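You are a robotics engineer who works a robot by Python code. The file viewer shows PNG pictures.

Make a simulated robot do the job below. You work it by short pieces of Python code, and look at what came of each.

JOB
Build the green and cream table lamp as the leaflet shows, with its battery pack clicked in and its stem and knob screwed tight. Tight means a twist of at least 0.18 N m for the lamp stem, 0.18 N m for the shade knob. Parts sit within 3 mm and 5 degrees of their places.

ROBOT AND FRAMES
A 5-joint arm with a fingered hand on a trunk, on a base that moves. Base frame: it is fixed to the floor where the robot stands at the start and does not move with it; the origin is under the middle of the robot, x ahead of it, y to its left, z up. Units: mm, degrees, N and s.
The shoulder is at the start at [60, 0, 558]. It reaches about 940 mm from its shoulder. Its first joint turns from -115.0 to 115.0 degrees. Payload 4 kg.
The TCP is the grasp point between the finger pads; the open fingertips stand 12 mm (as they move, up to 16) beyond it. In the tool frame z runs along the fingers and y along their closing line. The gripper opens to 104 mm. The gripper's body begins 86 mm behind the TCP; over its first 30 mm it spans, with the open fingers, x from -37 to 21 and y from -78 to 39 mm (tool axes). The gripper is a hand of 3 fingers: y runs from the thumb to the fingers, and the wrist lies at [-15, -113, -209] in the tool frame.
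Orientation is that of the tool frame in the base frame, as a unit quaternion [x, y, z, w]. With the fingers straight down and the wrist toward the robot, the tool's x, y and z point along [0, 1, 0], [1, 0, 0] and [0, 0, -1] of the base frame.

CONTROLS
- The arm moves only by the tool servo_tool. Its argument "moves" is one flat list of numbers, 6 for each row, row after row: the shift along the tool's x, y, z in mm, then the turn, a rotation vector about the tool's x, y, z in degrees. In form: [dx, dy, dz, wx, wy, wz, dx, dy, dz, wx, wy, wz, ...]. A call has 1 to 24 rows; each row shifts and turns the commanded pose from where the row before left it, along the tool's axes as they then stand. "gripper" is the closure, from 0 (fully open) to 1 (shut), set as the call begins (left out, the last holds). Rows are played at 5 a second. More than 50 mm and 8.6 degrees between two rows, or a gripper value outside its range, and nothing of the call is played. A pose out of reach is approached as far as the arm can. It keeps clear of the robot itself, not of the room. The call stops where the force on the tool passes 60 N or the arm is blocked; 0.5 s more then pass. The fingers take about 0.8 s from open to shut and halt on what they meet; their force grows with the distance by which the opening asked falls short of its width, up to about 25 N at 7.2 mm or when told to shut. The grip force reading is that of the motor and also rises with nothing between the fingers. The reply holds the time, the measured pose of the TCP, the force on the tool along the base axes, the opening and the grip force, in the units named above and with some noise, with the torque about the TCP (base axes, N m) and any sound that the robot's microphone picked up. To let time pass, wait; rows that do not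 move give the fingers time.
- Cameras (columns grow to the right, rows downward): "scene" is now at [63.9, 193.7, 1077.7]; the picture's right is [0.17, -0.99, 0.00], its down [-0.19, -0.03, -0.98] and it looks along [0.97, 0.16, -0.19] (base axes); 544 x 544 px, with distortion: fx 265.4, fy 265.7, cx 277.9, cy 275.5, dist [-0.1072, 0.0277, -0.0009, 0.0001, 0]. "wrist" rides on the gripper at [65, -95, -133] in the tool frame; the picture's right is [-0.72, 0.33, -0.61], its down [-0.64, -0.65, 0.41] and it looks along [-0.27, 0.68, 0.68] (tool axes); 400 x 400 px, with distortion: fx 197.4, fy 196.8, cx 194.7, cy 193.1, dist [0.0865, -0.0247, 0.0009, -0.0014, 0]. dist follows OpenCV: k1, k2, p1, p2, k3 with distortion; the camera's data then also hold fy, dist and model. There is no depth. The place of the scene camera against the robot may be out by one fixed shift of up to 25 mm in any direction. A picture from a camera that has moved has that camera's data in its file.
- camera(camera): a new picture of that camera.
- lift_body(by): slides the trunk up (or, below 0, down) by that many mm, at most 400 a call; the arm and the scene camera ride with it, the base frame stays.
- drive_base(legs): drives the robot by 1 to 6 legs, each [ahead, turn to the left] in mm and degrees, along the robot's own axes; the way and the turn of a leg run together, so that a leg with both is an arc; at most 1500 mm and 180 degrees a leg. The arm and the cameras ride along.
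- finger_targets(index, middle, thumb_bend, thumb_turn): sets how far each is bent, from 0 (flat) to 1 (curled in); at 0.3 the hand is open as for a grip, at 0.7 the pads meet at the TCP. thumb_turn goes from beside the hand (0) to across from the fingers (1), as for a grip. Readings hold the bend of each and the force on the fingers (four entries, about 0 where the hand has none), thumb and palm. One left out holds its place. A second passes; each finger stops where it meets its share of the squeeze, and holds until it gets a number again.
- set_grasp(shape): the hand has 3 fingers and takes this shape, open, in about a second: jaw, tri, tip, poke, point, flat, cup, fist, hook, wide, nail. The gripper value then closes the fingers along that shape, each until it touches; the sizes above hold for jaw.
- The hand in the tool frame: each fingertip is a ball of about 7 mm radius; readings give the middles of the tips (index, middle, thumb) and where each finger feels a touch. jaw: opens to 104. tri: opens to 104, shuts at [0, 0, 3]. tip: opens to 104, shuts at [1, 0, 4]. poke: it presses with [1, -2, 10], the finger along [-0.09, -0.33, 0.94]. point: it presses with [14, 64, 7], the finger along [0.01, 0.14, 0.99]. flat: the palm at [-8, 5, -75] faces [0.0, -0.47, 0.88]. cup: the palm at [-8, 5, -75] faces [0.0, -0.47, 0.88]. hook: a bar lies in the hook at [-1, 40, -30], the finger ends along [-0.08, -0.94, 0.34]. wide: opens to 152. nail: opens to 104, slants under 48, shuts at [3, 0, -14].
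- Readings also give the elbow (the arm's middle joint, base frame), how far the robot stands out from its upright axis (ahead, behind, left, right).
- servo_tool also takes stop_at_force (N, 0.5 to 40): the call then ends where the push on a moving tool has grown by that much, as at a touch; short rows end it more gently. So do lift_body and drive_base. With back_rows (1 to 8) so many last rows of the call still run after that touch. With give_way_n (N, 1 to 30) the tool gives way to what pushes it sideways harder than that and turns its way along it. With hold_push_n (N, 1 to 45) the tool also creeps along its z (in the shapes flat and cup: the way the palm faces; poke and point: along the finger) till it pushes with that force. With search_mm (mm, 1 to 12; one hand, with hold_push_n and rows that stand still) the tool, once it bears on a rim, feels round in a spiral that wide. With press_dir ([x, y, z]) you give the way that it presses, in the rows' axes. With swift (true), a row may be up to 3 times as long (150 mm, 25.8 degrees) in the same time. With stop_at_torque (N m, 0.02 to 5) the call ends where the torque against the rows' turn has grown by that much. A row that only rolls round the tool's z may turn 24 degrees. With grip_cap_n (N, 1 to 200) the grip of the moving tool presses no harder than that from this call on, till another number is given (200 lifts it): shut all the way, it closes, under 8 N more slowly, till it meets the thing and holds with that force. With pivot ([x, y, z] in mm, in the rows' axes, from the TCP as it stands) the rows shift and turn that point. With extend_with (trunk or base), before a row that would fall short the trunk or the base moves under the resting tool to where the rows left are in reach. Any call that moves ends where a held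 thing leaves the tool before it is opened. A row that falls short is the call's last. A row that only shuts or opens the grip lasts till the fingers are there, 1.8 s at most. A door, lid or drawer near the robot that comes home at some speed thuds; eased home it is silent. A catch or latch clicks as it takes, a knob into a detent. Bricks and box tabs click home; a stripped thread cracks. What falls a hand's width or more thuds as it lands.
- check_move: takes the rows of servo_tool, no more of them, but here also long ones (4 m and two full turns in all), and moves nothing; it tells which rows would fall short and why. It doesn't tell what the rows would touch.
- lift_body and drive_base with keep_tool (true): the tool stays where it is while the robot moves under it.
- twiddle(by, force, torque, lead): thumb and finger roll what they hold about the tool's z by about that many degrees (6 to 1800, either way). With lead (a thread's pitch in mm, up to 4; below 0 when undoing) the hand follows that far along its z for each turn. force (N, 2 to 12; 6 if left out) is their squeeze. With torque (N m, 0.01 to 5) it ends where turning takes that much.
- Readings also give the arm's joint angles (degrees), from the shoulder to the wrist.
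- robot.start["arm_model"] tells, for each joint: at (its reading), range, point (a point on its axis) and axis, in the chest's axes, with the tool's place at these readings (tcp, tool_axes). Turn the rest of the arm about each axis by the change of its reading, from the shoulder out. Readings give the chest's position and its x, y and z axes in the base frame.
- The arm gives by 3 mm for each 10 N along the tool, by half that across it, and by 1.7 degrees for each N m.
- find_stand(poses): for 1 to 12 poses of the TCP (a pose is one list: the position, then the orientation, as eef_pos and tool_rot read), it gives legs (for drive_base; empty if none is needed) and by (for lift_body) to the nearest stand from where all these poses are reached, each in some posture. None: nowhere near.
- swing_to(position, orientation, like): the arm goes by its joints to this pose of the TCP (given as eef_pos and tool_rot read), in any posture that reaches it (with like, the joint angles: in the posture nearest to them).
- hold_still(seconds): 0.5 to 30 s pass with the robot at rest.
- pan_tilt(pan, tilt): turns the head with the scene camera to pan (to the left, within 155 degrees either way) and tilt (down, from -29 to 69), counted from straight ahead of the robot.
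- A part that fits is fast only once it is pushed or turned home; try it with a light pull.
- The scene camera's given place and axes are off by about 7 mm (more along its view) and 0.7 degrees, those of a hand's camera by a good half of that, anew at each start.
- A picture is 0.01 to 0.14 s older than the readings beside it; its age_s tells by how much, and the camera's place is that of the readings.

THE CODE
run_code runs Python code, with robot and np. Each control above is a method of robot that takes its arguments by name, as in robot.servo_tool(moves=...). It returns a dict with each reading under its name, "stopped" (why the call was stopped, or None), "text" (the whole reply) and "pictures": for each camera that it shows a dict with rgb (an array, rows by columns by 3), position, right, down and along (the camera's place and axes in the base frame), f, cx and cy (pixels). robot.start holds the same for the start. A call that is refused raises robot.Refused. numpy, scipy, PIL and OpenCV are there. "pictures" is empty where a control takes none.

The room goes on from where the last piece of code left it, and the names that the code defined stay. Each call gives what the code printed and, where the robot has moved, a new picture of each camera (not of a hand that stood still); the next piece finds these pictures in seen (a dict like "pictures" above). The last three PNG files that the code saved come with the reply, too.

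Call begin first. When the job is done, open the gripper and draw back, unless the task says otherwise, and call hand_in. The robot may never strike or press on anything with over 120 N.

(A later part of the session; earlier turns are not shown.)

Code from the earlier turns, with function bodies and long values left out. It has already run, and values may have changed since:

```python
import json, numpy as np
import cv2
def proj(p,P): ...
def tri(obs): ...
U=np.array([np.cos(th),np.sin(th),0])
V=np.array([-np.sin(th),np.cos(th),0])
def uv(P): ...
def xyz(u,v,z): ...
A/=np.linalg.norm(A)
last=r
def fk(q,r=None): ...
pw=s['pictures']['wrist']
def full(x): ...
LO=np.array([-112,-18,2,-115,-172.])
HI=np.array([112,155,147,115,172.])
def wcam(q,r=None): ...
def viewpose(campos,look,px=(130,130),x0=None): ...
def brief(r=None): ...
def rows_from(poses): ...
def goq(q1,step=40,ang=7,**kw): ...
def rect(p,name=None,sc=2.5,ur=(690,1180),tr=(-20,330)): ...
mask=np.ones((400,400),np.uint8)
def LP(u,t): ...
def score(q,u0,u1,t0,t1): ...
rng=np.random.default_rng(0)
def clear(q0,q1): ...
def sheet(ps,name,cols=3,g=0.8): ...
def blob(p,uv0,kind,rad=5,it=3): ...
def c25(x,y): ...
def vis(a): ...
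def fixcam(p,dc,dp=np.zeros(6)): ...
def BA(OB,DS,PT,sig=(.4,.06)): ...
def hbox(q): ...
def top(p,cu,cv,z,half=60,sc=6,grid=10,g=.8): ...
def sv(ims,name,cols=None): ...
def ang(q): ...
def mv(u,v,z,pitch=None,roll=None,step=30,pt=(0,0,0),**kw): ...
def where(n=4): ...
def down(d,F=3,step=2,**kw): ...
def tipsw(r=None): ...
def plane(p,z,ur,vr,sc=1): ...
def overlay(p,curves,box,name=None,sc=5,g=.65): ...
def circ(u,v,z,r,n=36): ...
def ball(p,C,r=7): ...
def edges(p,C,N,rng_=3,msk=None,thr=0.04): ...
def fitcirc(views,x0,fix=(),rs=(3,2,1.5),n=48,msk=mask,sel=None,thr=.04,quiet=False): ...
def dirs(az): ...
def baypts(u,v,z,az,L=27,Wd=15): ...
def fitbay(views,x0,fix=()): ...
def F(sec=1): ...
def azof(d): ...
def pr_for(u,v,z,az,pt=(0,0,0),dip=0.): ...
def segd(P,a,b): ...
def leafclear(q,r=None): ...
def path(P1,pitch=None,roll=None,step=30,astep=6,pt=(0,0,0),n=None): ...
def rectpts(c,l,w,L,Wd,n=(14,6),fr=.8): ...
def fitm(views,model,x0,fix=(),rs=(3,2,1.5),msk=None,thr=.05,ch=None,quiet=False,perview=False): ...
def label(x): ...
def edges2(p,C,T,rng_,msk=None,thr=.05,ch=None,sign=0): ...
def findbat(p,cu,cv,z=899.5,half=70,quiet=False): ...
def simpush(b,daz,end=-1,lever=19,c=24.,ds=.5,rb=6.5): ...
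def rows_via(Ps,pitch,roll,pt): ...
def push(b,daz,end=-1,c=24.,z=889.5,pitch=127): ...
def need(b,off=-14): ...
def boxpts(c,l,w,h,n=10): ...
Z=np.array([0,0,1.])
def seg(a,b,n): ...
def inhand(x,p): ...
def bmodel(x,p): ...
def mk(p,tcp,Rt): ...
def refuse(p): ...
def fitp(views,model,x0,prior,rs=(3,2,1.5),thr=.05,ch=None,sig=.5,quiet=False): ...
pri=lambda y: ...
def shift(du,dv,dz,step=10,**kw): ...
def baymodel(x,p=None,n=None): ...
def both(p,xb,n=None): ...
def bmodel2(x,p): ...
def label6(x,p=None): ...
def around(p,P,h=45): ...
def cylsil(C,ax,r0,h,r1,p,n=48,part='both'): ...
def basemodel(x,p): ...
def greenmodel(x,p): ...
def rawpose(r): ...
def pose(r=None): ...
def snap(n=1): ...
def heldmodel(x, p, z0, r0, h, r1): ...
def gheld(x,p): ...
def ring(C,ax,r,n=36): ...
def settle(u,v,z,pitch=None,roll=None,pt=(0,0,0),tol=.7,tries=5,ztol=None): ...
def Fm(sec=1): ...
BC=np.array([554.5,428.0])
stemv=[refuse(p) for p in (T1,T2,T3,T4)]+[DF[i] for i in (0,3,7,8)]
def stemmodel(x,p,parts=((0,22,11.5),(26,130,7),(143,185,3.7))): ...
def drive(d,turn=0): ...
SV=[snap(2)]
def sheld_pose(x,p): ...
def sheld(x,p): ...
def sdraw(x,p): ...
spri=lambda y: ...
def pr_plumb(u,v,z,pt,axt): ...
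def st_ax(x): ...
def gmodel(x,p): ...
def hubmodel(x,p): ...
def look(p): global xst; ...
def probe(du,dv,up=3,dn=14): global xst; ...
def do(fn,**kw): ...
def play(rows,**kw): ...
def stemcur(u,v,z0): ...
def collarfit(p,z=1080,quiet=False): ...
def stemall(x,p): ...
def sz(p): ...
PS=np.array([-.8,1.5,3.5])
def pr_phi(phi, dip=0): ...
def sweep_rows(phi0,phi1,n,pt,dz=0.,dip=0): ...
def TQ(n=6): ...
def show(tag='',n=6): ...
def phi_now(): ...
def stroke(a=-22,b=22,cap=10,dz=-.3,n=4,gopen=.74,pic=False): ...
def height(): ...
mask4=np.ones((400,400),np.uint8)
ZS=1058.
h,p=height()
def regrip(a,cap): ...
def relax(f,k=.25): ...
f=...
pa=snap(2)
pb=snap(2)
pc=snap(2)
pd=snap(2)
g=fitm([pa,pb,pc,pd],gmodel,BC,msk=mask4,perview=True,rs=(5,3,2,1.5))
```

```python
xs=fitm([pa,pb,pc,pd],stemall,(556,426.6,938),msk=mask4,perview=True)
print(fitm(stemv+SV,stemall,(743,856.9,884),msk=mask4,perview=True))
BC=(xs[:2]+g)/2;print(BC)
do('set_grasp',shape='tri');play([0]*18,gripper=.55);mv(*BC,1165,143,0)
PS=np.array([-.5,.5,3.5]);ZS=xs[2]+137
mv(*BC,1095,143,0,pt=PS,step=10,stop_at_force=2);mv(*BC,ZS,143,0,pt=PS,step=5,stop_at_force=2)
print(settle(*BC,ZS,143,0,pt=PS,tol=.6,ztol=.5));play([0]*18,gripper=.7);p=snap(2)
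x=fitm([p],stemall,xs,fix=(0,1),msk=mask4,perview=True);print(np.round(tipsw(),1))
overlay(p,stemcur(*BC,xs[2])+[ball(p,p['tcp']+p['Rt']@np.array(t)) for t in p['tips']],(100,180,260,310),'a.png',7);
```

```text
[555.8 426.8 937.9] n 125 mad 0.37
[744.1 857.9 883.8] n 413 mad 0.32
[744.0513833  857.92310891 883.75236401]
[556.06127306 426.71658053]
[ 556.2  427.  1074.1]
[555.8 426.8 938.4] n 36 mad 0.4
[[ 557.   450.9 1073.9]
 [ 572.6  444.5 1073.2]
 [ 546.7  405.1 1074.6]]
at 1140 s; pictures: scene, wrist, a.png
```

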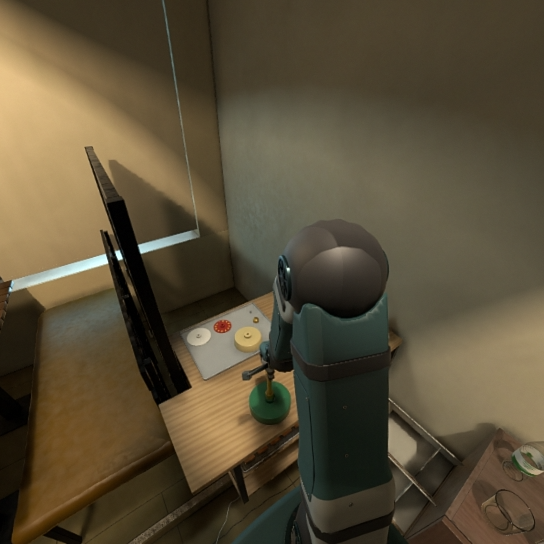

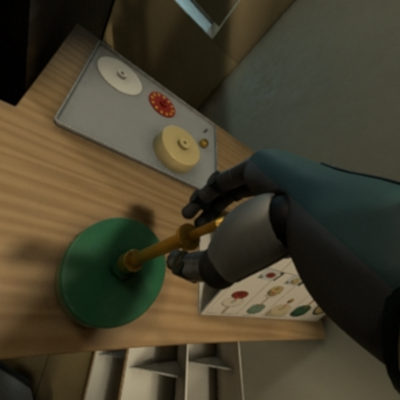

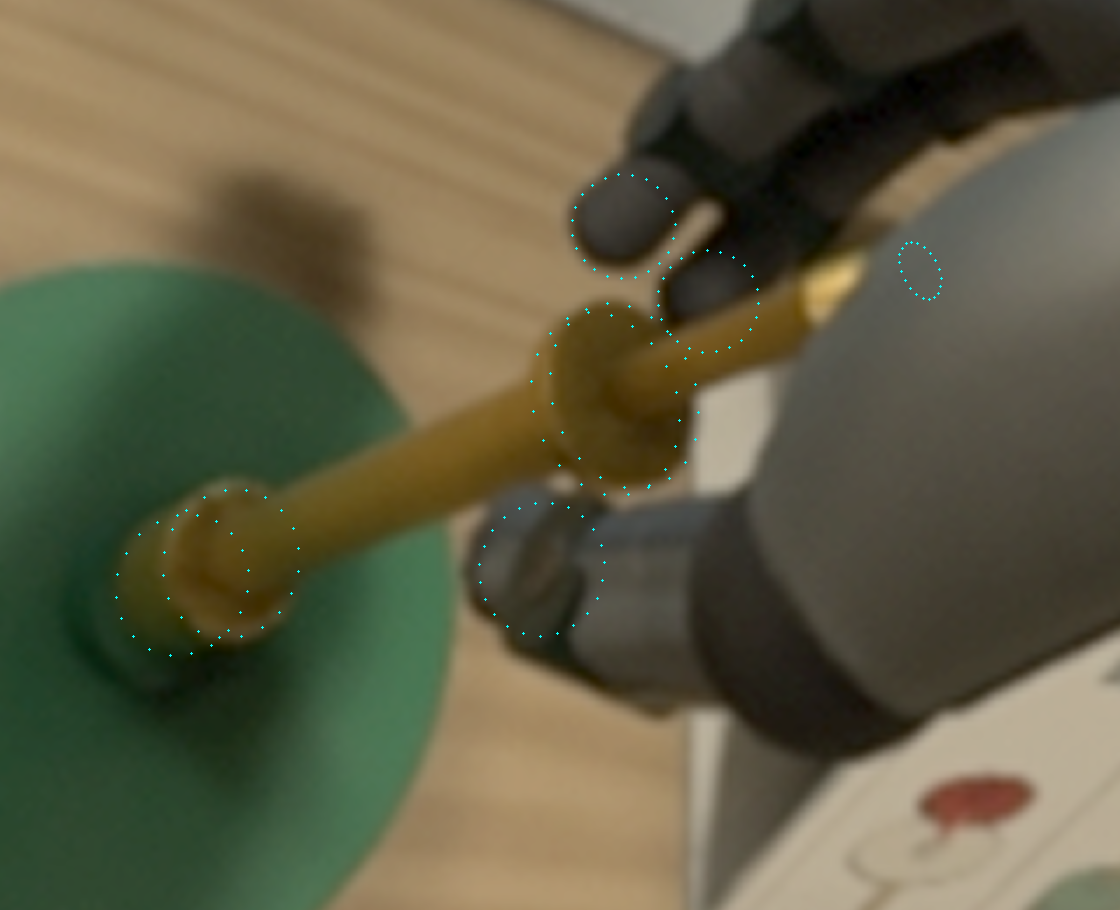

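```python
def regrip(a,cap,go=.68):
    play([0]*12,gripper=go);play(sweep_rows(phi_now(),a,6,PS))
    settle(*BC,ZS,*pr_phi(a),pt=PS,tol=.6,ztol=.7,tries=3)
    play([0]*42,gripper=1,grip_cap_n=cap)
ZS=1074.5
regrip(-12,12);f,t=show('shut');print(last['fingertips'],last.get('touch'));relax(f)
for a in range(-12,12,6):
    play(sweep_rows(a,a+6,2,PS,0));f,t=show(a+6);relax(f)
    if t[2]>.22: break
print(last['fingertips'],last.get('touch'))
```

```text
shut at [ 556.3  426.4 1074. ] az 10.5 F [0.1 0.1 0.1] T [0.004 0.002 0.012] ff [3.7, 5.4, 9.1]
[[8.7, 14.0, 3.4], [-8.4, 14.1, 3.2], [-0.4, -18.0, 1.6]] [[5.7, 9.4, 3.4], [-5.0, 9.6, 3.0], [-0.6, -12.0, 2.7]]
-6 at [ 556.2  426.4 1074.3] az 16.9 F [0.9 0.1 0.2] T [ 0.013 -0.017  0.015] ff [4.3, 6.5, 10.1]
0 at [ 556.7  426.3 1075.1] az 23.6 F [ 0.1  0.1 -0.2] T [-0.004 -0.017  0.027] ff [4.6, 6.6, 10.3]
6 at [ 556.6  426.6 1075.6] az 30.3 F [-0.1 -0.3 -0.5] T [ 0.012 -0.035  0.023] ff [4.1, 6.6, 10.1]
12 at [ 556.9  425.8 1074.7] az 36.8 F [-1.6  0.4 -0.1] T [-0.021 -0.038  0.03 ] ff [5.9, 6.6, 11.0]
[[9.4, 13.5, 4.2], [-8.7, 13.8, 3.5], [0.0, -16.6, 2.6]] [[5.9, 9.8, 3.2], [-6.3, 10.0, 2.7], [0.3, -11.9, 2.8]]
at 1163 s; pictures: scene, wrist
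```

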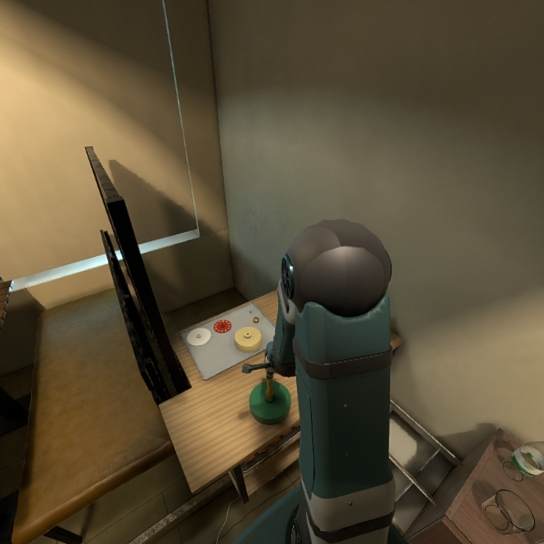

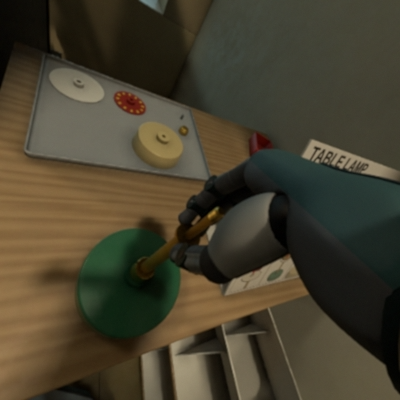

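```python
def cstroke(a=-16,b=16,cap=12):
    regrip(a,cap)
    r=play(sweep_rows(a,b,14,PS,-.1),stop_at_torque=.15)
    return show('end',4)
for i in range(16):
    f,t=cstroke()
    if t[2]>.07 or abs(phi_now()-16)>2 or np.hypot(f[0],f[1])>5: break
    ZS-=.08
print(phi_now(),last['fingertips'],last.get('touch'))
```

```text
end at [ 555.6  425.8 1074.8] az 41.0 F [-0.4 -0.5 -0.2] T [-0.014 -0.042  0.045] ff [4.8, 6.5, 10.8]
end at [ 555.2  428.1 1073.9] az 41.3 F [ 2.9  0.3 -0.1] T [-0.054  0.03   0.018] ff [7.7, 6.9, 10.3]
end at [ 556.3  426.9 1073.8] az 41.0 F [ 0.8 -1.5  0. ] T [-0.038  0.002  0.025] ff [5.4, 5.4, 10.2]
end at [ 557.   427.7 1073.3] az 41.0 F [ 1.4  0.3 -0.2] T [-0.024 -0.008  0.022] ff [5.6, 4.9, 7.5]
end at [ 555.4  426.6 1073.3] az 41.2 F [-1.8  0.2 -0. ] T [-0.035  0.012  0.017] ff [4.9, 4.4, 8.5]
end at [ 557.2  427.  1072.9] az 41.4 F [ 0.1 -1.4  0.1] T [0.002 0.001 0.005] ff [4.6, 4.6, 8.1]
end at [ 555.6  426.3 1073.3] az 41.2 F [-1.8 -0.9  0.1] T [-0.054 -0.001  0.01 ] ff [7.0, 5.1, 12.4]
end at [ 556.8  425.7 1074.1] az 41.1 F [-0.7 -1.2 -0.1] T [-0.041 -0.014  0.038] ff [5.7, 5.6, 11.4]
end at [ 556.6  426.7 1073.2] az 41.1 F [-1.6  0.5 -2.1] T [ 0.004 -0.007  0.   ] ff [4.7, 5.3, 9.1]
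end at [ 556.   426.8 1073.6] az 40.9 F [-0.1 -0.8 -1.7] T [-0.021 -0.014  0.015] ff [5.4, 7.4, 11.4]
end at [ 556.1  426.6 1073.4] az 41.0 F [ 1.  -0.8 -1.5] T [-0.037 -0.001  0.038] ff [7.3, 7.3, 11.0]
end at [ 556.3  426.2 1072.4] az 41.3 F [ 0.4 -0.4 -0.2] T [-0.032 -0.024  0.02 ] ff [5.9, 3.7, 8.5]
end at [ 555.1  426.7 1072. ] az 41.2 F [-2.3 -0.  -0.3] T [-0.024 -0.008  0.038] ff [6.4, 4.3, 11.2]
end at [ 556.3  426.3 1072.9] az 40.8 F [ 2.7 -1.2  0.1] T [-0.019 -0.002  0.04 ] ff [6.8, 7.4, 10.6]
end at [ 556.8  426.4 1072.6] az 41.1 F [ 0.2 -0.9 -0.2] T [-0.017 -0.027  0.045] ff [7.1, 5.4, 11.5]
end at [ 555.4  427.1 1071.7] az 41.5 F [ 0.1 -0.1 -0.2] T [-0.015 -0.014  0.05 ] ff [6.1, 5.1, 7.5]
16.31781031313059 [[8.6, 12.9, 4.3], [-9.1, 14.2, 3.1], [2.2, -17.1, 2.1]] [[6.2, 9.2, 4.2], [-6.1, 11.1, 2.0], [0.4, -12.1, 1.7]]
at 1349 s; pictures: scene, wrist
```

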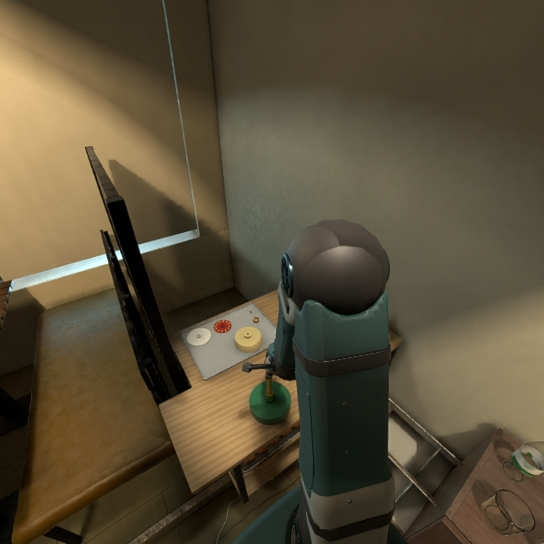

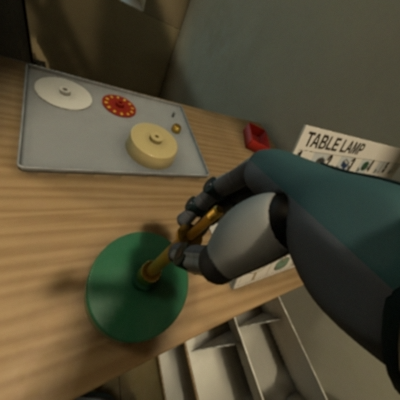

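```python
def stemviews():
    play([0]*18,gripper=.55);play(sweep_rows(phi_now(),0,3,PS));vs=[snap(2)]
    for dz in (8,8): shift(0,0,dz);vs.append(snap(2))
    shift(0,0,75,step=12,stop_at_force=3);vs.append(snap(2));mv(540,400,1165,150,-50);vs.append(snap(2));mv(500,400,1150,130,-20);vs.append(snap(2))
    g=fitm(vs,gmodel,BC,msk=mask4,perview=True,rs=(4,3,2,1.5))
    x=fitm(vs,stemall,(*g,937),msk=mask4,perview=True)
    x2=fitm(vs,stemall,(*(g-.4),937),fix=(0,1),msk=mask4,perview=True)
    return vs,g,x
vs,g,xs=stemviews()
sv([overlay(p,stemcur(*xs),around(p,xyz(*g,1000),90),None,4) for p in vs[2:]],'a.png',2)
```

```text
Traceback (most recent call last):
  File "code88", line 10, in <module>
    vs,g,xs=stemviews()
            ~~~~~~~~~^^
  File "code88", line 5, in stemviews
    shift(0,0,75,step=12,stop_at_force=3);vs.append(snap(2));mv(540,400,1165,150,-50);vs.append(snap(2));mv(500,400,1150,130,-20);vs.append(snap(2))
                                                                                                         ~~^^^^^^^^^^^^^^^^^^^^^^
  File "code20", line 19, in mv
    return play(path(xyz(u,v,z),pitch,roll,step,pt=pt),**kw)
                ~~~~^^^^^^^^^^^^^^^^^^^^^^^^^^^^^^^^^^
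  File "code32", line 11, in path
    if e>0.5 or abs(q[5])>114: raise Exception(f'unreachable {i}/{n} {np.round(q)} {e}')
                               ^^^^^^^^^^^^^^^^^^^^^^^^^^^^^^^^^^^^^^^^^^^^^^^^^^^^^^^^^
Exception: unreachable 5/9 [ 16.  -1.   0. 147.   0.  -7. -33.] 7.768547823305069
at 1361 s; pictures: scene, wrist
```

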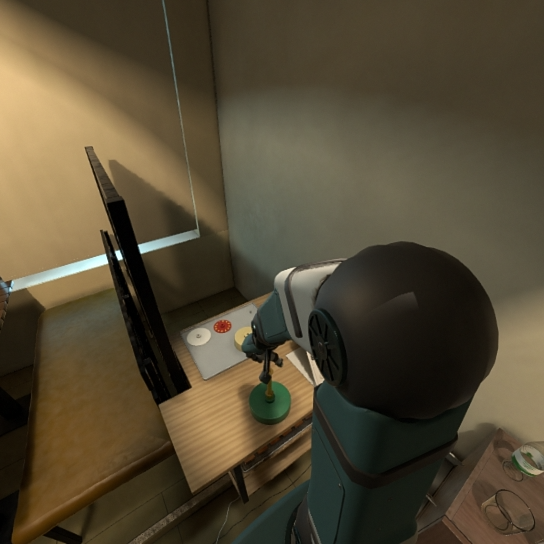

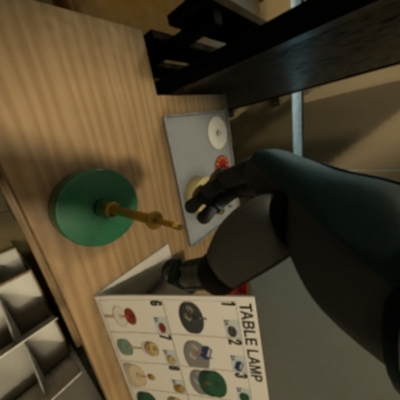

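```python
def handcloud():
    P=[[x,y,z] for x in(-30,0,24) for y in np.linspace(-68,74,6) for z in np.linspace(-129,11,6)]
    P+=[[65+a,-95+b,-133+c] for a in(-30,30) for b in(-30,30) for c in(-30,30)]+[[30,-90,-150]]
    Wp=np.array([-15.1,-113.5,-209.3]);e2=np.array([0,-.799,.602])
    P+=[list(Wp+A*s_+50*(np.cos(t)*np.array([1,0,0])+np.sin(t)*e2)) for s_ in(-40,0,50,100) for t in np.linspace(0,6.28,8,endpoint=False)]
    return np.array(P,float)
HC=handcloud();MUV=np.array([U,V,Z])
def margin(q,r=None,top_=1130):
    p,Rm,pts=fk(q,r);H=(p+HC@Rm.T)@MUV.T
    fa=np.array([pts[3]+(pts[5]-pts[3])*t for t in np.linspace(0,1,8)])@MUV.T
    def d(H):
        dt=np.hypot(np.clip(324-H[:,1],0,None),np.clip(H[:,2]-880,0,None))
        rr=np.hypot(H[:,0]-BC[0],H[:,1]-BC[1])
        dc_=np.hypot(np.clip(rr-70,0,None),np.clip(H[:,2]-937,0,None));ds=np.hypot(np.clip(rr-13,0,None),np.clip(H[:,2]-top_,0,None))
        dl=np.linalg.norm(np.c_[np.clip(720-H[:,0],0,None),np.clip(355-H[:,1],0,None),np.clip(H[:,2]-1150,0,None)],axis=1)
        return np.min([dt,dc_,ds,dl])
    return min(d(H),d(fa)-55)
rr=dict(last);rr['chest position']=list(np.array(last['chest position'])-150*V-Z*130)
def wc(q,r=None): p,Rm,_=fk(q,r);return mk(pw,p,Rm)
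tg=xyz(*BC,937)
def sc(x):
    q=full(x);m=margin(q,rr)
    if m<25: return -1000+m
    c=wc(q,rr);d=tg-c['position'];D=np.linalg.norm(d)
    if d@c['along']/D<.72: return -900
    a=proj(c,[tg,tg+Z*25,tg-Z*15])
    if a.min()<15 or a.max()>385 or cv2.erode(mask,np.ones((25,25),np.uint8))[a[:,1].astype(int),a[:,0].astype(int)].min()==0: return -800
    return -D-6*abs(np.degrees(np.arcsin(d[2]/D)))
bq=None;bs=-1e9
for i in range(5000):
    if i<1500:
        q,e=(None,0);x=rng.uniform([-10,40,90,-110,-170],[35,110,145,0,170])
    else: x=np.clip(bq+rng.normal(0,1,5)*np.array([1.5,2,2,3,8])*rng.uniform(.2,1.5),LO+3,HI-3)
    s_=sc(x)
    if s_>bs: bs,bq=s_,x
qs=full(bq);print(bs,np.round(qs),margin(qs,rr),np.round(uv(wc(qs,rr)['position'])),np.round(uv(fk(qs,rr)[0])),proj(wc(qs,rr),tg))
```

```text
-143.65626076335434 [   3.   57.    0.  125.    0. -107. -132.] 25.636067604677606 [504. 294. 937.] [ 473.  437. 1033.] [[ 30.24088842 119.36440702]]
at 1361 s; pictures: none, as the robot has not moved
```

```python
mv(540,430,1190,150,-30);mv(420,480,1230,143,-30);drive(-150);do('lift_body',by=-130);brief()
def pathmargin(q0,q1,n=30): return min(margin(np.array(q0)*(1-t)+np.array(q1)*t) for t in np.linspace(0,1,n))
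qs=np.array(qs);q0=np.array(last['joint angles']);print(margin(qs))
qm=qs.copy();qm[1]-=25;qm[5]+=15;qm[0]-=5
print(pathmargin(q0,qm),pathmargin(qm,qs))
if min(pathmargin(q0,qm),pathmargin(qm,qs))>18:
    goq(qm);brief();goq(qs,step=15,stop_at_force=4);brief();SD=snap(4)
    overlay(SD,[],around(SD,xyz(*BC,945),45),'a.png',10);overlay(SD,stemcur(*BC,936.3)+[circ(*BC,936.3,16.7),circ(*BC,922,16.7)],around(SD,xyz(*BC,945),45),'b.png',10)
```

```text
drive None [ 402.5 -176.6    0. ] 60.3 [ 401.7 -172.8 1292.5]
t 1368.0 stop None uvz [ 418.1  329.3 1101.4] q [1.1, -1.3, 0.0, 129.8, 0.0, 14.2, -29.9] F [-0.1, 0.0, -0.4] T [-0.01, 0.02, 0.01] w 47.0 g 0.0 chestz 1163.4 {}
26.333567505979204
43.277351163850426 19.379975941105464
t 1372.9 stop None uvz [ 422.3  482.  1226.6] q [-2.0, 32.4, 0.0, 124.9, 0.0, -92.1, -132.0] F [-0.5, -0.6, 0.5] T [0.0, -0.04, -0.02] w 47.0 g 0.1 chestz 1163.3 {}
t 1381.6 stop None uvz [ 470.6  436.7 1032.3] q [2.8, 57.5, 0.0, 125.1, 0.0, -108.0, -131.9] F [-0.3, -0.6, -0.3] T [0.03, 0.03, 0.0] w 47.0 g 0.0 chestz 1163.3 {}
at 1382 s; pictures: scene, wrist, a.png, b.png
```

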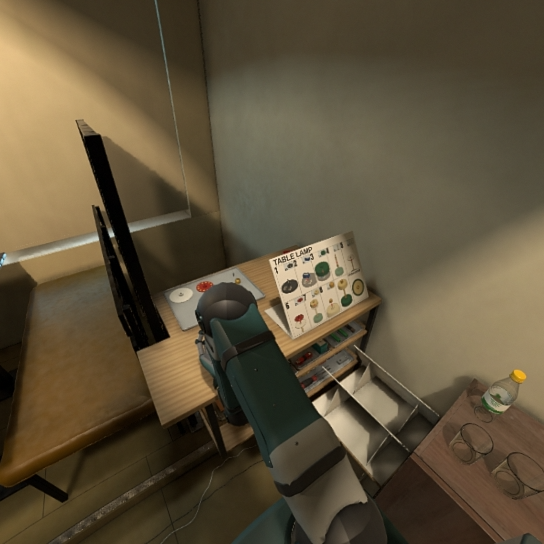

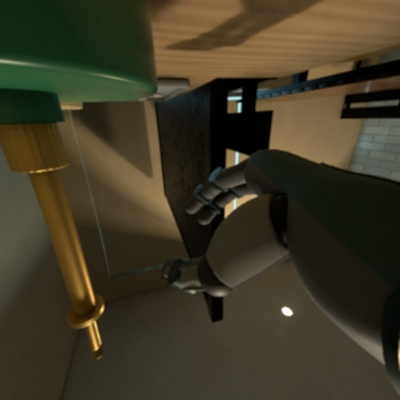

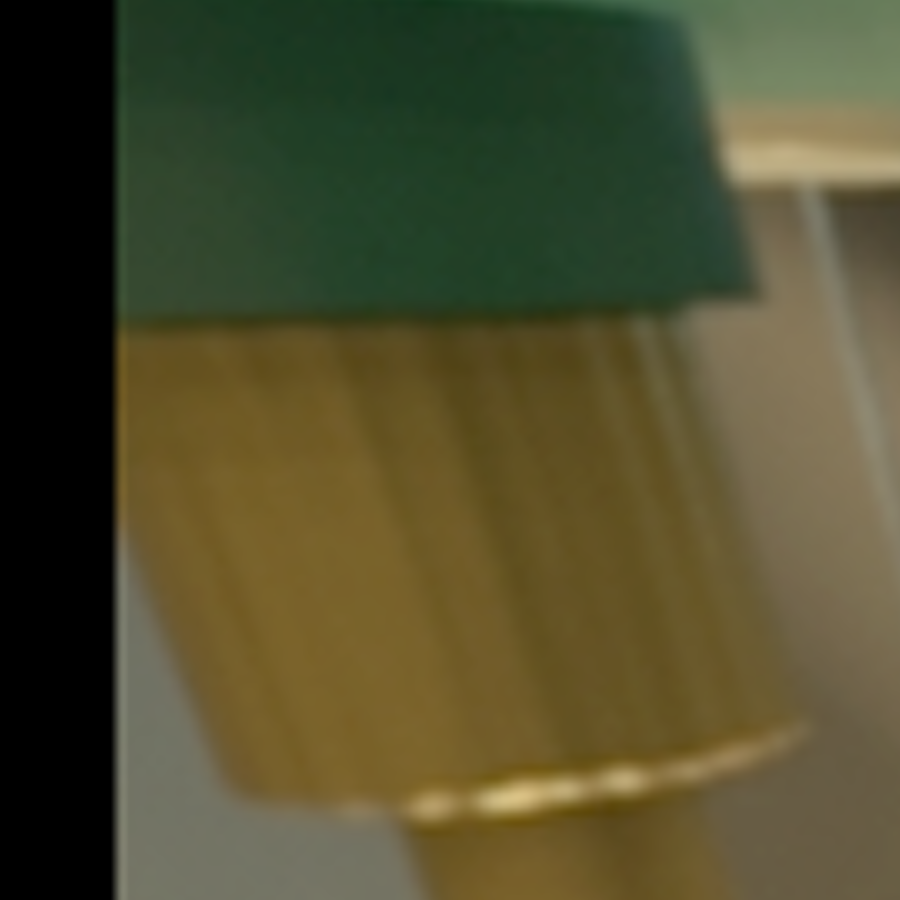

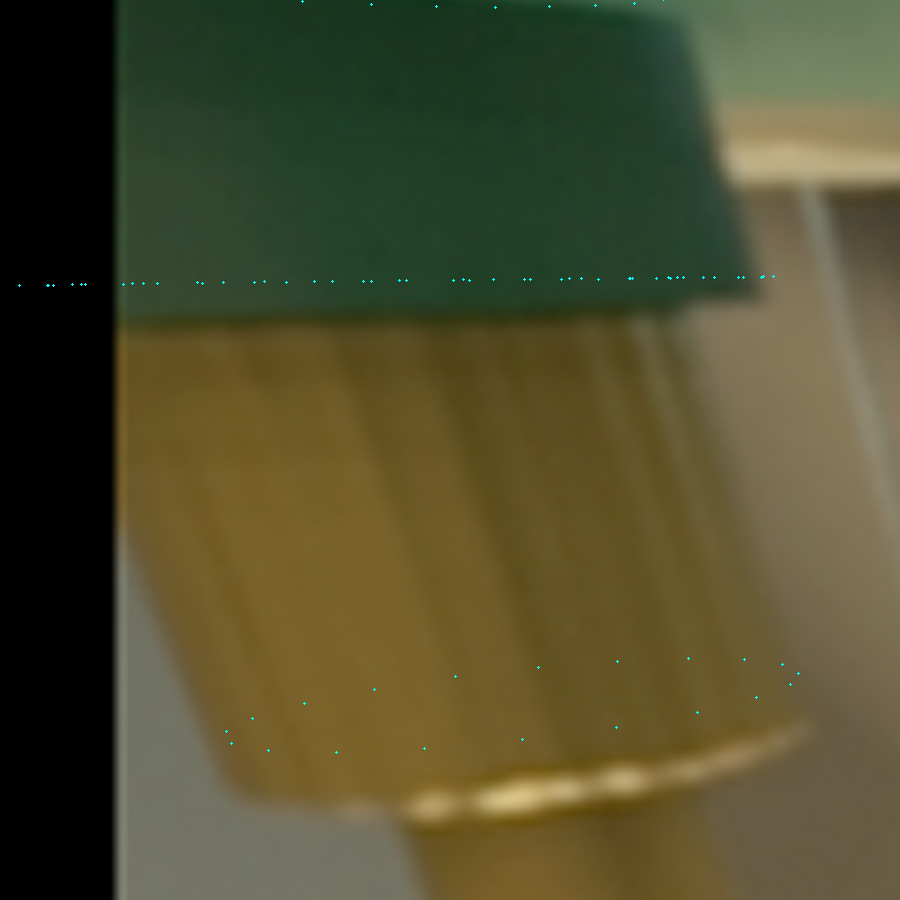

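```python
goq(qm,step=20);goq(q0);do('lift_body',by=130);drive(145)
mv(520,440,1190,143,0);mv(*BC,1160,143,0);v1=snap(2);play([0]*18,gripper=.55)
mv(*BC,1095,143,0,pt=PS,step=10,stop_at_force=2);v2=snap(2);mv(*BC,1074,143,0,pt=PS,step=5,stop_at_force=2);v3=snap(2)
g=fitm([v1,v2,v3],gmodel,BC,msk=mask4,perview=True,rs=(4,3,2,1.5))
x=fitm([v1,v2,v3],stemall,(*(g-.5),937),fix=(0,1),msk=mask4,perview=True)
x=fitm([v1,v2,v3],stemall,(*(g-.5),937),msk=mask4,perview=True)
ZS=1073.5
regrip(-14,14);f,t=show('shut');print(last['fingertips'],last.get('touch'));relax(f)
for a in range(-14,14,4):
    r=play(sweep_rows(a,a+4,2,PS,0));t0=r['torque'][2];f,t=show(f'{a+4} first {t0}');relax(f)
    if t[2]>.22: break
print(last['fingertips'],last.get('touch'))
```

```text
drive None [404.9 -27.1   0. ] 60.3 [ 403.1  -23.7 1291.4]
[556.3 426.3] n 104 mad 0.23
[555.8 425.8 937.1] n 116 mad 0.46
[554.4 425.6 938.8] n 117 mad 0.31
shut at [ 556.  426. 1072.] az 7.8 F [-0.7 -0.2  0.1] T [-0.008  0.001 -0.028] ff [7.0, 6.8, 12.4]
[[7.9, 12.9, 3.6], [-7.7, 13.8, 4.1], [-0.2, -17.6, 3.0]] [[6.1, 11.0, 3.4], [-6.3, 10.6, 3.2], [0.3, -12.6, 2.6]]
-10 first 0.05 at [ 555.7  426.6 1072.3] az 12.1 F [-1.2 -0.4  0.1] T [-0.005 -0.014  0.032] ff [6.7, 7.2, 12.3]
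-6 first 0.1 at [ 555.9  426.3 1072.6] az 16.5 F [-0.1  0.5 -0.2] T [ 0.01  -0.021  0.1  ] ff [6.3, 7.0, 11.6]
-2 first 0.08 at [ 555.6  425.8 1073. ] az 21.0 F [-0.   0.3 -0.2] T [-0.004 -0.031  0.077] ff [6.6, 7.1, 11.7]
2 first 0.07 at [ 555.3  425.6 1073. ] az 25.4 F [ 0.9 -0.  -0. ] T [ 0.006 -0.018  0.097] ff [6.4, 7.9, 11.7]
6 first 0.12 at [ 555.9  425.9 1073.1] az 30.1 F [-1.8  1.1  0.1] T [ 0.014 -0.008  0.033] ff [5.9, 9.6, 13.2]
10 first -0.01 at [ 554.3  426.2 1072.2] az 34.1 F [ 0.7 -0.6  1.4] T [-0.002 -0.028  0.017] ff [4.1, 8.8, 11.9]
14 first 0.06 at [ 555.   426.1 1072.7] az 38.7 F [-0.6  0.8  0. ] T [-0.006  0.     0.095] ff [5.3, 9.6, 12.0]
[[8.1, 11.5, 3.9], [-8.2, 15.9, 3.8], [-0.5, -16.8, 1.9]] [[5.2, 8.5, 3.9], [-7.4, 11.6, 3.4], [-0.9, -11.5, 2.5]]
at 1441 s; pictures: scene, wrist
```

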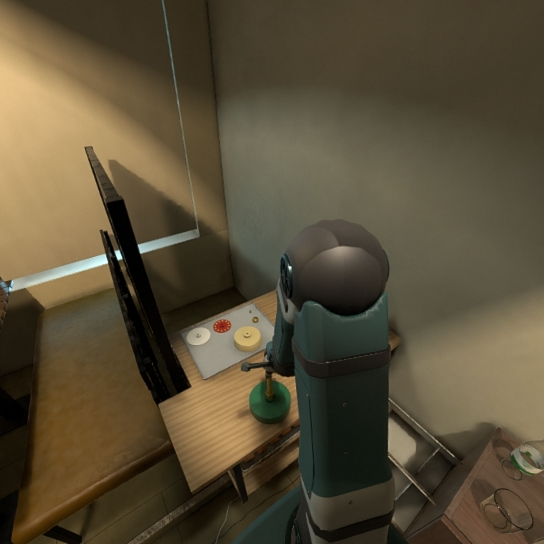

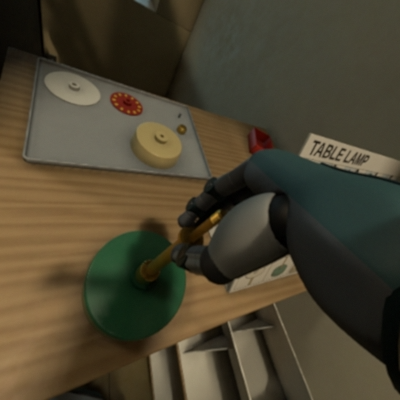

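```python
BC=np.array([555.4,426.0]);ZS=1074.
regrip(-10,20);f,t=show('shut');print(last['fingertips'],last.get('touch'));relax(f)
def tighten(a0,a1,step=2.,lim=.24,n=4,dip=0):
    a=a0;out=[]
    while a<a1-.01:
        r=play(sweep_rows(a,a+step,2,PS,0,dip));a+=step;t0=r['torque'][2];f,t=show(f'{a} first {t0}',n);out.append(t[2])
        if t[2]>lim or np.hypot(f[0],f[1])>6.5 or min(last['finger forces'][i] for i in(0,1,4))<1: break
    print(last['fingertips'],last.get('touch'));return out
o=tighten(-10,10)
```

```text
shut at [ 555.4  426.2 1074. ] az 12.2 F [-1.5 -0.1  0. ] T [ 0.027  0.003 -0.007] ff [4.8, 13.1, 16.5]
[[8.4, 8.0, 3.3], [-7.8, 15.0, 4.4], [-0.3, -16.8, 2.7]] [[4.7, 6.0, 4.1], [-6.5, 11.2, 4.3], [-0.5, -12.1, 2.8]]
-8.0 first 0.05 at [ 554.6  425.5 1073.4] az 13.9 F [-0.3  1.2  0.4] T [ 0.033 -0.007  0.028] ff [4.6, 15.3, 17.0]
-6.0 first 0.05 at [ 554.3  426.  1074.7] az 16.6 F [-1.5  1.4  0.2] T [0.004 0.014 0.025] ff [2.7, 15.6, 16.5]
-4.0 first 0.05 at [ 554.2  425.6 1074. ] az 18.7 F [-1.  1.  0.] T [ 0.026 -0.006  0.005] ff [0.9, 12.9, 12.4]
[[8.2, 7.9, 3.4], [-9.3, 14.8, 2.6], [-0.1, -15.8, 1.7]] [[3.4, 5.3, 2.9], [-8.4, 11.1, 3.2], [-2.3, -10.4, 2.2]]
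at 1460 s; pictures: scene, wrist
```

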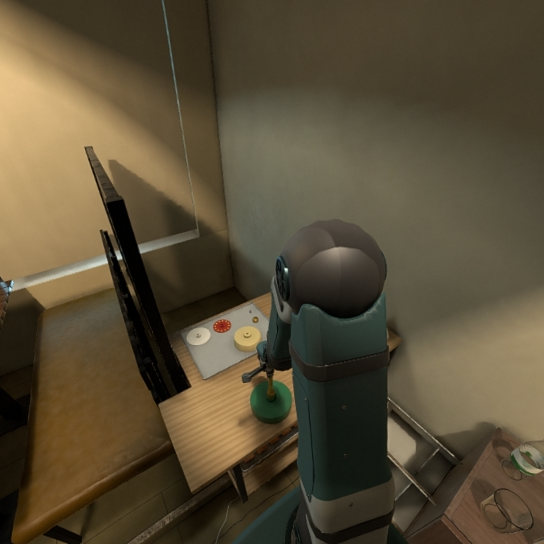

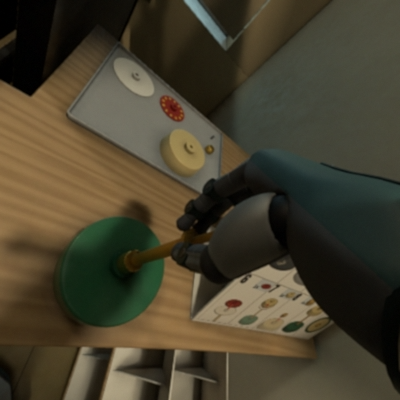

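```python
pa=snap(3);play([0]*24,gripper=.55);Fm();pb=snap(3)
def stemtilt(x,p):
    ax=np.array(np.radians(x[3])*U+np.radians(x[4])*V+Z);ax/=np.linalg.norm(ax);b=xyz(*x[:3])
    P1,T1=cylsil(b+135*ax,ax,11.3,4,11.3,p,24);P2,T2=stemmodel([*x[:3],np.radians(x[3])*100,np.radians(x[4])*100],p,((0,22,12.5),(55,120,7),(150,185,3.1)))
    P3,T3=cylsil(b,ax,12.5,23,12.5,p,24)
    return np.vstack([P1,P2,P3]),np.vstack([T1,T2,T3])
for p in (pa,pb):
    g=fitm([p],gmodel,BC,msk=mask4,perview=True,rs=(5,3,2,1.5))
    x=fitm([p],stemtilt,(*(g-.5),937.3,0,0),fix=(2,),msk=mask4,perview=True,rs=(4,3,2,1.5));print('collar at',np.round(x[:2]+np.radians(x[3:])*137,1))
sv([overlay(p,stemcur(*BC,937.3)+[gmodel(BC,p)[0]],(45,190,235,340),None,5) for p in (pa,pb)],'a.png')
```

```text
uvz [ 554.1  425.  1078. ] Fuv [ 0.1 -0.2  0.1] Tuv [-0.01  0.    0.  ] ff [0.0, 0.1, 0.0, 0.0, 0.0, 0.1] w 46.4
[561.1 423.5] n 34 mad 0.13
[ 5.608e+02  4.244e+02  9.373e+02 -6.000e-01 -7.000e-01] n 53 mad 0.31
collar at [559.4 422.7]
[561.1 423.6] n 33 mad 0.11
[ 5.611e+02  4.247e+02  9.373e+02 -6.000e-01 -8.000e-01] n 57 mad 0.32
collar at [559.6 422.9]
at 1464 s; pictures: scene, wrist, a.png
```

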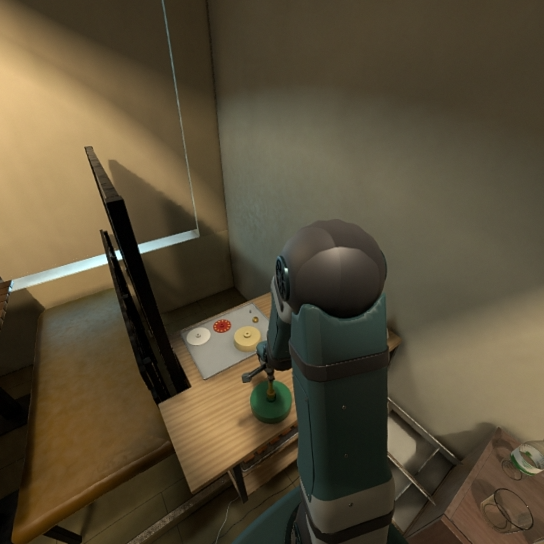

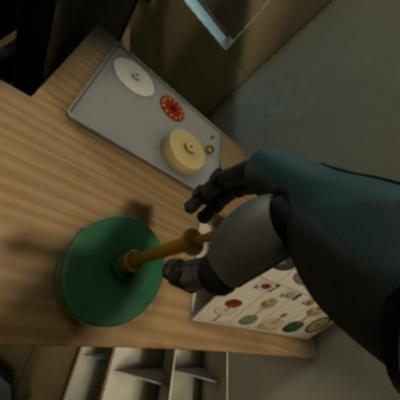

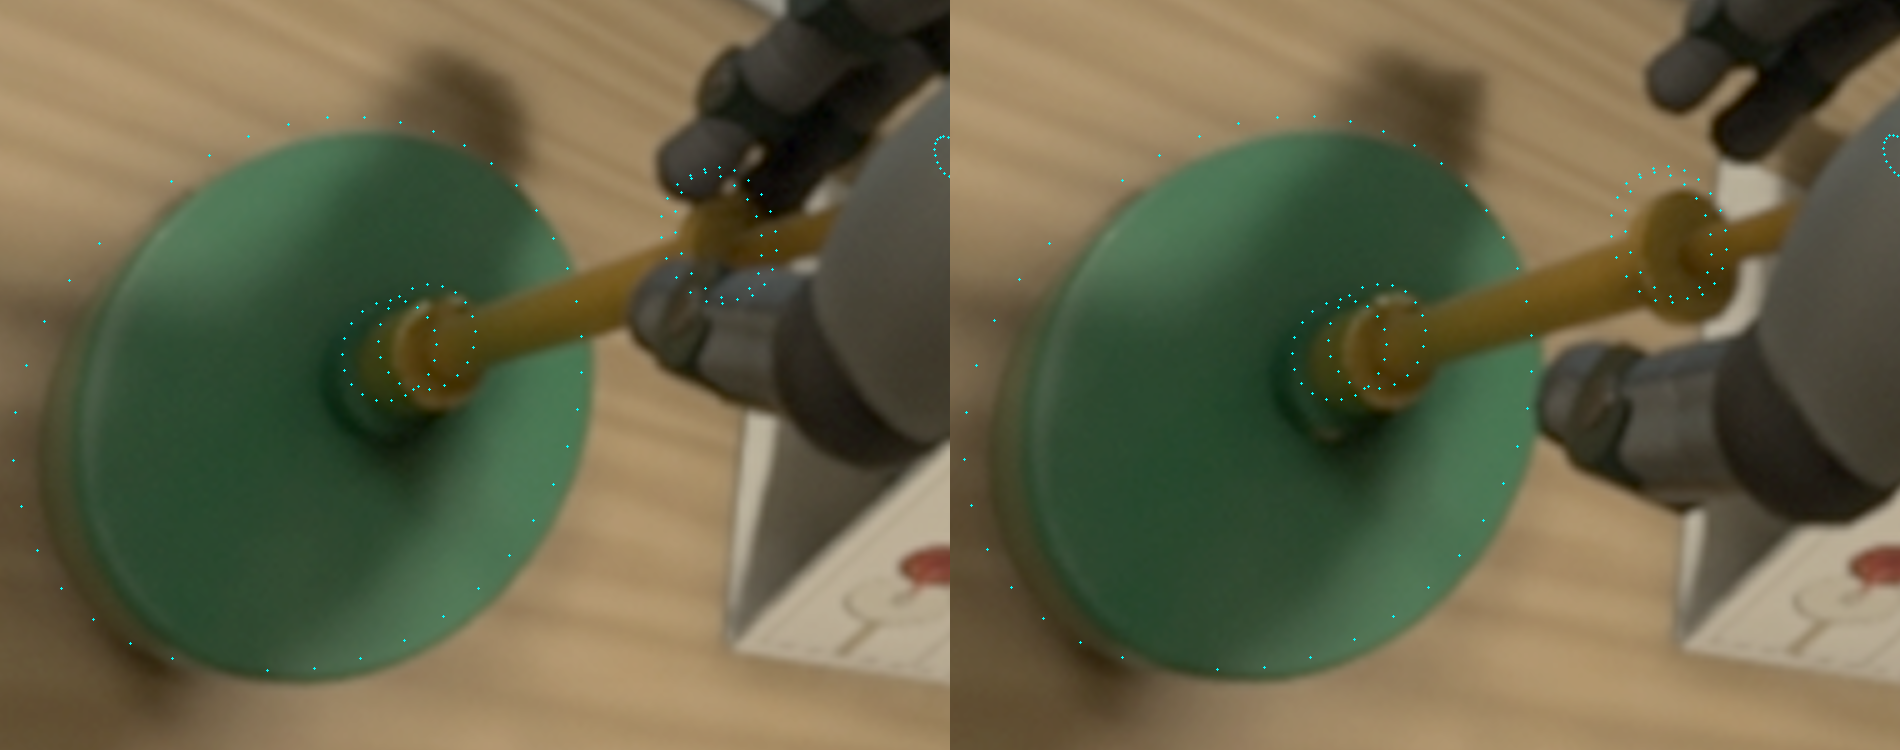

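```python
BC=np.array([560.3,423.3])
def locate(n=2):
    global BC
    gs=[]
    for i in range(n):
        p=snap(1);gs.append(fitm([p],gmodel,BC+.6,msk=mask4,perview=True,rs=(5,3,2,1.5),quiet=True)-[.7,.4])
        if i<n-1: shift(0,0,.5*(-1)**i)
    BC=np.mean(gs,0);return BC
def collar_xy():
    c=np.array(last['touch'],float)[:,:2];Am=2*(c[1:]-c[0]);b=(c[1:]**2).sum(1)-(c[0]**2).sum();return np.linalg.solve(Am,b)
def tips_xy():
    c=np.array(last['fingertips'],float)[:,:2];Am=2*(c[1:]-c[0]);b=(c[1:]**2).sum(1)-(c[0]**2).sum();return np.linalg.solve(Am,b)
settle(*BC,1074,*pr_phi(-6),pt=PS,tol=.6,ztol=.7);print(locate())
ZS=1074.
regrip(-6,16);f,t=show('shut');print(last['fingertips'],last.get('touch'),tips_xy())
a=-6
for i in range(12):
    r=play(sweep_rows(a,a+1,1,PS,0));a+=1;ts=[r['torque'][2]]
    fs=[]
    for k in range(4): r=do('hold_still',seconds=.5);ts.append(r['torque'][2]);fs.append(uv(np.array(r.get('mean force',r['wrist_force']))))
    p=snap(1);g=fitm([p],gmodel,BC+.6,msk=mask4,perview=True,rs=(5,3,2,1.5),quiet=True)-[.7,.4]
    print(a,round(azof(p['Rt'][:,1]),1),ts,'mean',round(np.mean(ts),3),'F',np.round(np.mean(fs,0),1),'lamp',np.round(g,1),'tips',np.round(tips_xy(),1),[last['finger forces'][i] for i in(0,1,4)])
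    if np.mean(ts)>.22: break
```

```text
[560.42274252 423.20829363]
shut at [ 560.4  423.8 1073.9] az 17.4 F [0.4 0.7 0. ] T [ 0.002 -0.022  0.013] ff [3.7, 9.1, 10.9]
[[8.1, 14.4, 4.4], [-8.9, 14.4, 4.6], [0.0, -16.1, 3.1]] [[6.1, 9.0, 3.7], [-7.4, 9.8, 4.6], [-0.2, -11.3, 2.3]] [-0.4         0.33180328]
-5 18.4 [0.01, 0.0, 0.03, -0.02, 0.01] mean 0.006 F [-0.6  1.8  0.3] lamp [560.  423.5] tips [ 1.3 -0.1] [4.1, 8.9, 10.7]
-4 19.5 [0.04, 0.03, 0.01, 0.02, 0.03] mean 0.026 F [-0.8  1.3 -0.2] lamp [560.1 423.5] tips [0.6 0.4] [3.0, 9.4, 11.4]
-3 20.8 [0.02, 0.06, 0.03, 0.0, 0.01] mean 0.024 F [-0.6  1.   0.2] lamp [560.6 423.7] tips [-0.1  0.2] [3.5, 10.7, 11.4]
-2 21.6 [0.06, 0.03, 0.01, -0.01, 0.01] mean 0.02 F [1.9 0.7 0.5] lamp [560.  423.7] tips [-0.6  0.4] [5.5, 11.9, 14.4]
-1 23.0 [0.07, 0.01, 0.0, -0.01, 0.01] mean 0.016 F [ 1.4 -0.3  0.2] lamp [559.5 422.8] tips [-0.6  0.4] [5.4, 12.1, 15.4]
0 24.0 [0.01, 0.05, 0.06, 0.05, 0.06] mean 0.046 F [-0.7  1.5  0.3] lamp [560.7 423.2] tips [-0.6  0.4] [7.5, 11.5, 15.3]
1 25.0 [0.05, 0.03, 0.05, 0.0, 0.03] mean 0.032 F [0.8 0.  0.3] lamp [560.4 423.4] tips [-1.6 -0.4] [6.6, 12.2, 15.9]
2 26.3 [0.07, 0.02, 0.05, 0.06, 0.1] mean 0.06 F [ 2.6  0.7 -0.2] lamp [561.2 423.7] tips [-1.6 -0.4] [6.8, 12.9, 15.0]
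3 27.5 [0.1, 0.1, 0.09, 0.09, 0.08] mean 0.092 F [ 2.7 -0.9  0.1] lamp [561.7 423.8] tips [-1.6 -0.4] [6.5, 12.4, 15.7]
4 28.2 [0.1, 0.09, 0.12, 0.09, 0.11] mean 0.102 F [ 3.6 -0.1 -0. ] lamp [560.6 423.2] tips [-0.4  0.6] [7.7, 13.2, 16.5]
5 29.5 [0.12, 0.12, 0.13, 0.11, 0.12] mean 0.12 F [ 4.  -0.8 -0. ] lamp [561.3 424. ] tips [-0.4  0.6] [7.3, 13.0, 16.3]
6 30.5 [0.12, 0.12, 0.16, 0.11, 0.14] mean 0.13 F [ 1.3 -0.4 -0.1] lamp [561.1 423. ] tips [-0.3  0.5] [8.1, 11.9, 16.7]
at 1514 s; pictures: scene, wrist
```

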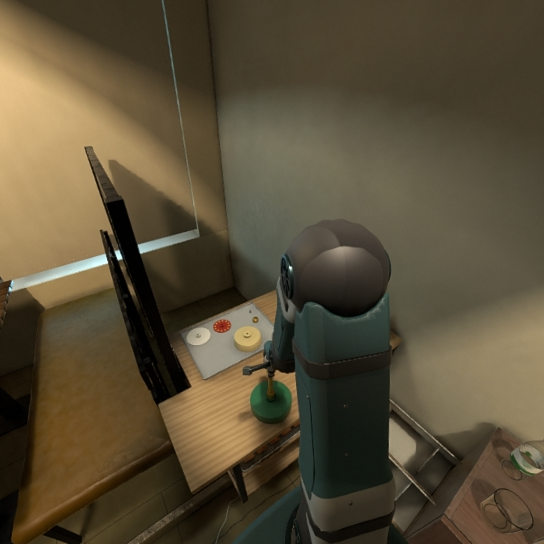

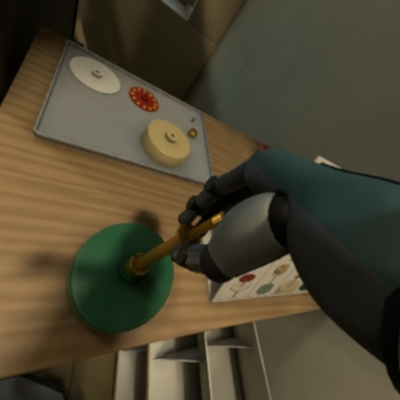

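```python
def steps(a,n,da=1.,lim=.23,k=5,dip=0,dz=0):
    for i in range(n):
        r=play(sweep_rows(a,a+da,1,PS,dz,dip));a+=da;ts=[r['torque'][2]];fs=[]
        for j in range(k): r=do('hold_still',seconds=.5);ts.append(r['torque'][2]);fs.append(uv(np.array(r.get('mean force',r['wrist_force']))))
        p=snap(1);g=fitm([p],gmodel,BC+.6,msk=mask4,perview=True,rs=(5,3,2,1.5),quiet=True)-[.7,.4];f=np.mean(fs,0)
        print(a,round(azof(p['Rt'][:,1]),1),ts,'mean',round(np.mean(ts),3),'F',np.round(f,1),'lamp',np.round(g,1),'tips',np.round(tips_xy(),1),[last['finger forces'][i] for i in(0,1,4)])
        if np.mean(ts)>lim or np.hypot(*f[:2])>6 or abs(tips_xy()[0])>4.5: break
    return a
a=steps(6,12)
print(last['fingertips'],last.get('touch'))
```

```text
7.0 31.5 [0.11, 0.13, 0.14, 0.13, 0.07, 0.11] mean 0.115 F [ 2.2 -1.   0.1] lamp [560.8 422.9] tips [-0.3  0.8] [7.4, 12.7, 16.8]
8.0 32.8 [0.13, 0.11, 0.14, 0.14, 0.1, 0.15] mean 0.128 F [ 3.7 -1.4  0.2] lamp [561.2 423.2] tips [-0.3  0.8] [7.5, 13.2, 16.8]
9.0 33.8 [0.16, 0.12, 0.14, 0.12, 0.15, 0.14] mean 0.138 F [ 3.5 -1.3  0.1] lamp [560.8 423.6] tips [-0.3  0.5] [7.5, 13.2, 16.7]
10.0 34.9 [0.09, 0.1, 0.14, 0.11, 0.16, 0.16] mean 0.127 F [ 3.4 -1.4  0.2] lamp [560.7 423.2] tips [-0.3  0.6] [7.7, 13.2, 16.8]
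11.0 36.0 [0.1, 0.13, 0.12, 0.15, 0.12, 0.15] mean 0.128 F [ 2.5 -1.3 -0. ] lamp [560.9 422.7] tips [-0.3  0.4] [8.3, 12.7, 17.3]
12.0 37.3 [0.16, 0.08, 0.06, 0.02, 0.04, 0.02] mean 0.063 F [-0.4  0.9  0.3] lamp [560.7 422.5] tips [-1.3 -0.1] [6.0, 14.3, 17.6]
13.0 38.5 [-0.04, -0.02, -0.03, -0.06, -0.07, -0.06] mean -0.047 F [-1.2  0.4  1. ] lamp [561.  422.4] tips [-2.3 -0.9] [6.2, 15.5, 17.4]
14.0 39.6 [-0.06, -0.02, -0.09, -0.08, -0.05, -0.09] mean -0.065 F [-0.5  2.4  0.7] lamp [561.1 422.4] tips [-2.3 -0.9] [6.6, 16.0, 16.6]
15.0 40.5 [0.04, 0.0, -0.06, -0.06, -0.08, -0.1] mean -0.043 F [-0.4  0.7  0.1] lamp [562.  422.3] tips [-1.6 -0.3] [2.1, 10.0, 11.0]
16.0 41.6 [-0.03, 0.05, 0.0, -0.01, -0.02, -0.01] mean -0.003 F [1.9 0.9 0.1] lamp [561.8 421.8] tips [-1.4 -0.3] [5.3, 15.5, 15.1]
17.0 42.7 [0.01, -0.04, 0.02, 0.01, 0.03, 0.05] mean 0.013 F [ 2.7  1.4 -0.1] lamp [562.5 422.2] tips [-1.3 -0. ] [5.9, 16.8, 16.1]
18.0 43.7 [0.01, -0.01, 0.05, 0.05, 0.05, 0.04] mean 0.032 F [ 4.2 -0.9  0. ] lamp [563.  422.2] tips [-1.4 -0.3] [4.5, 16.3, 15.2]
[[9.3, 12.3, 3.7], [-8.3, 14.7, 3.1], [0.0, -16.8, 2.6]] [[6.1, 9.2, 2.9], [-5.5, 10.3, 4.1], [0.3, -11.8, 2.6]]
at 1558 s; pictures: scene, wrist
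```

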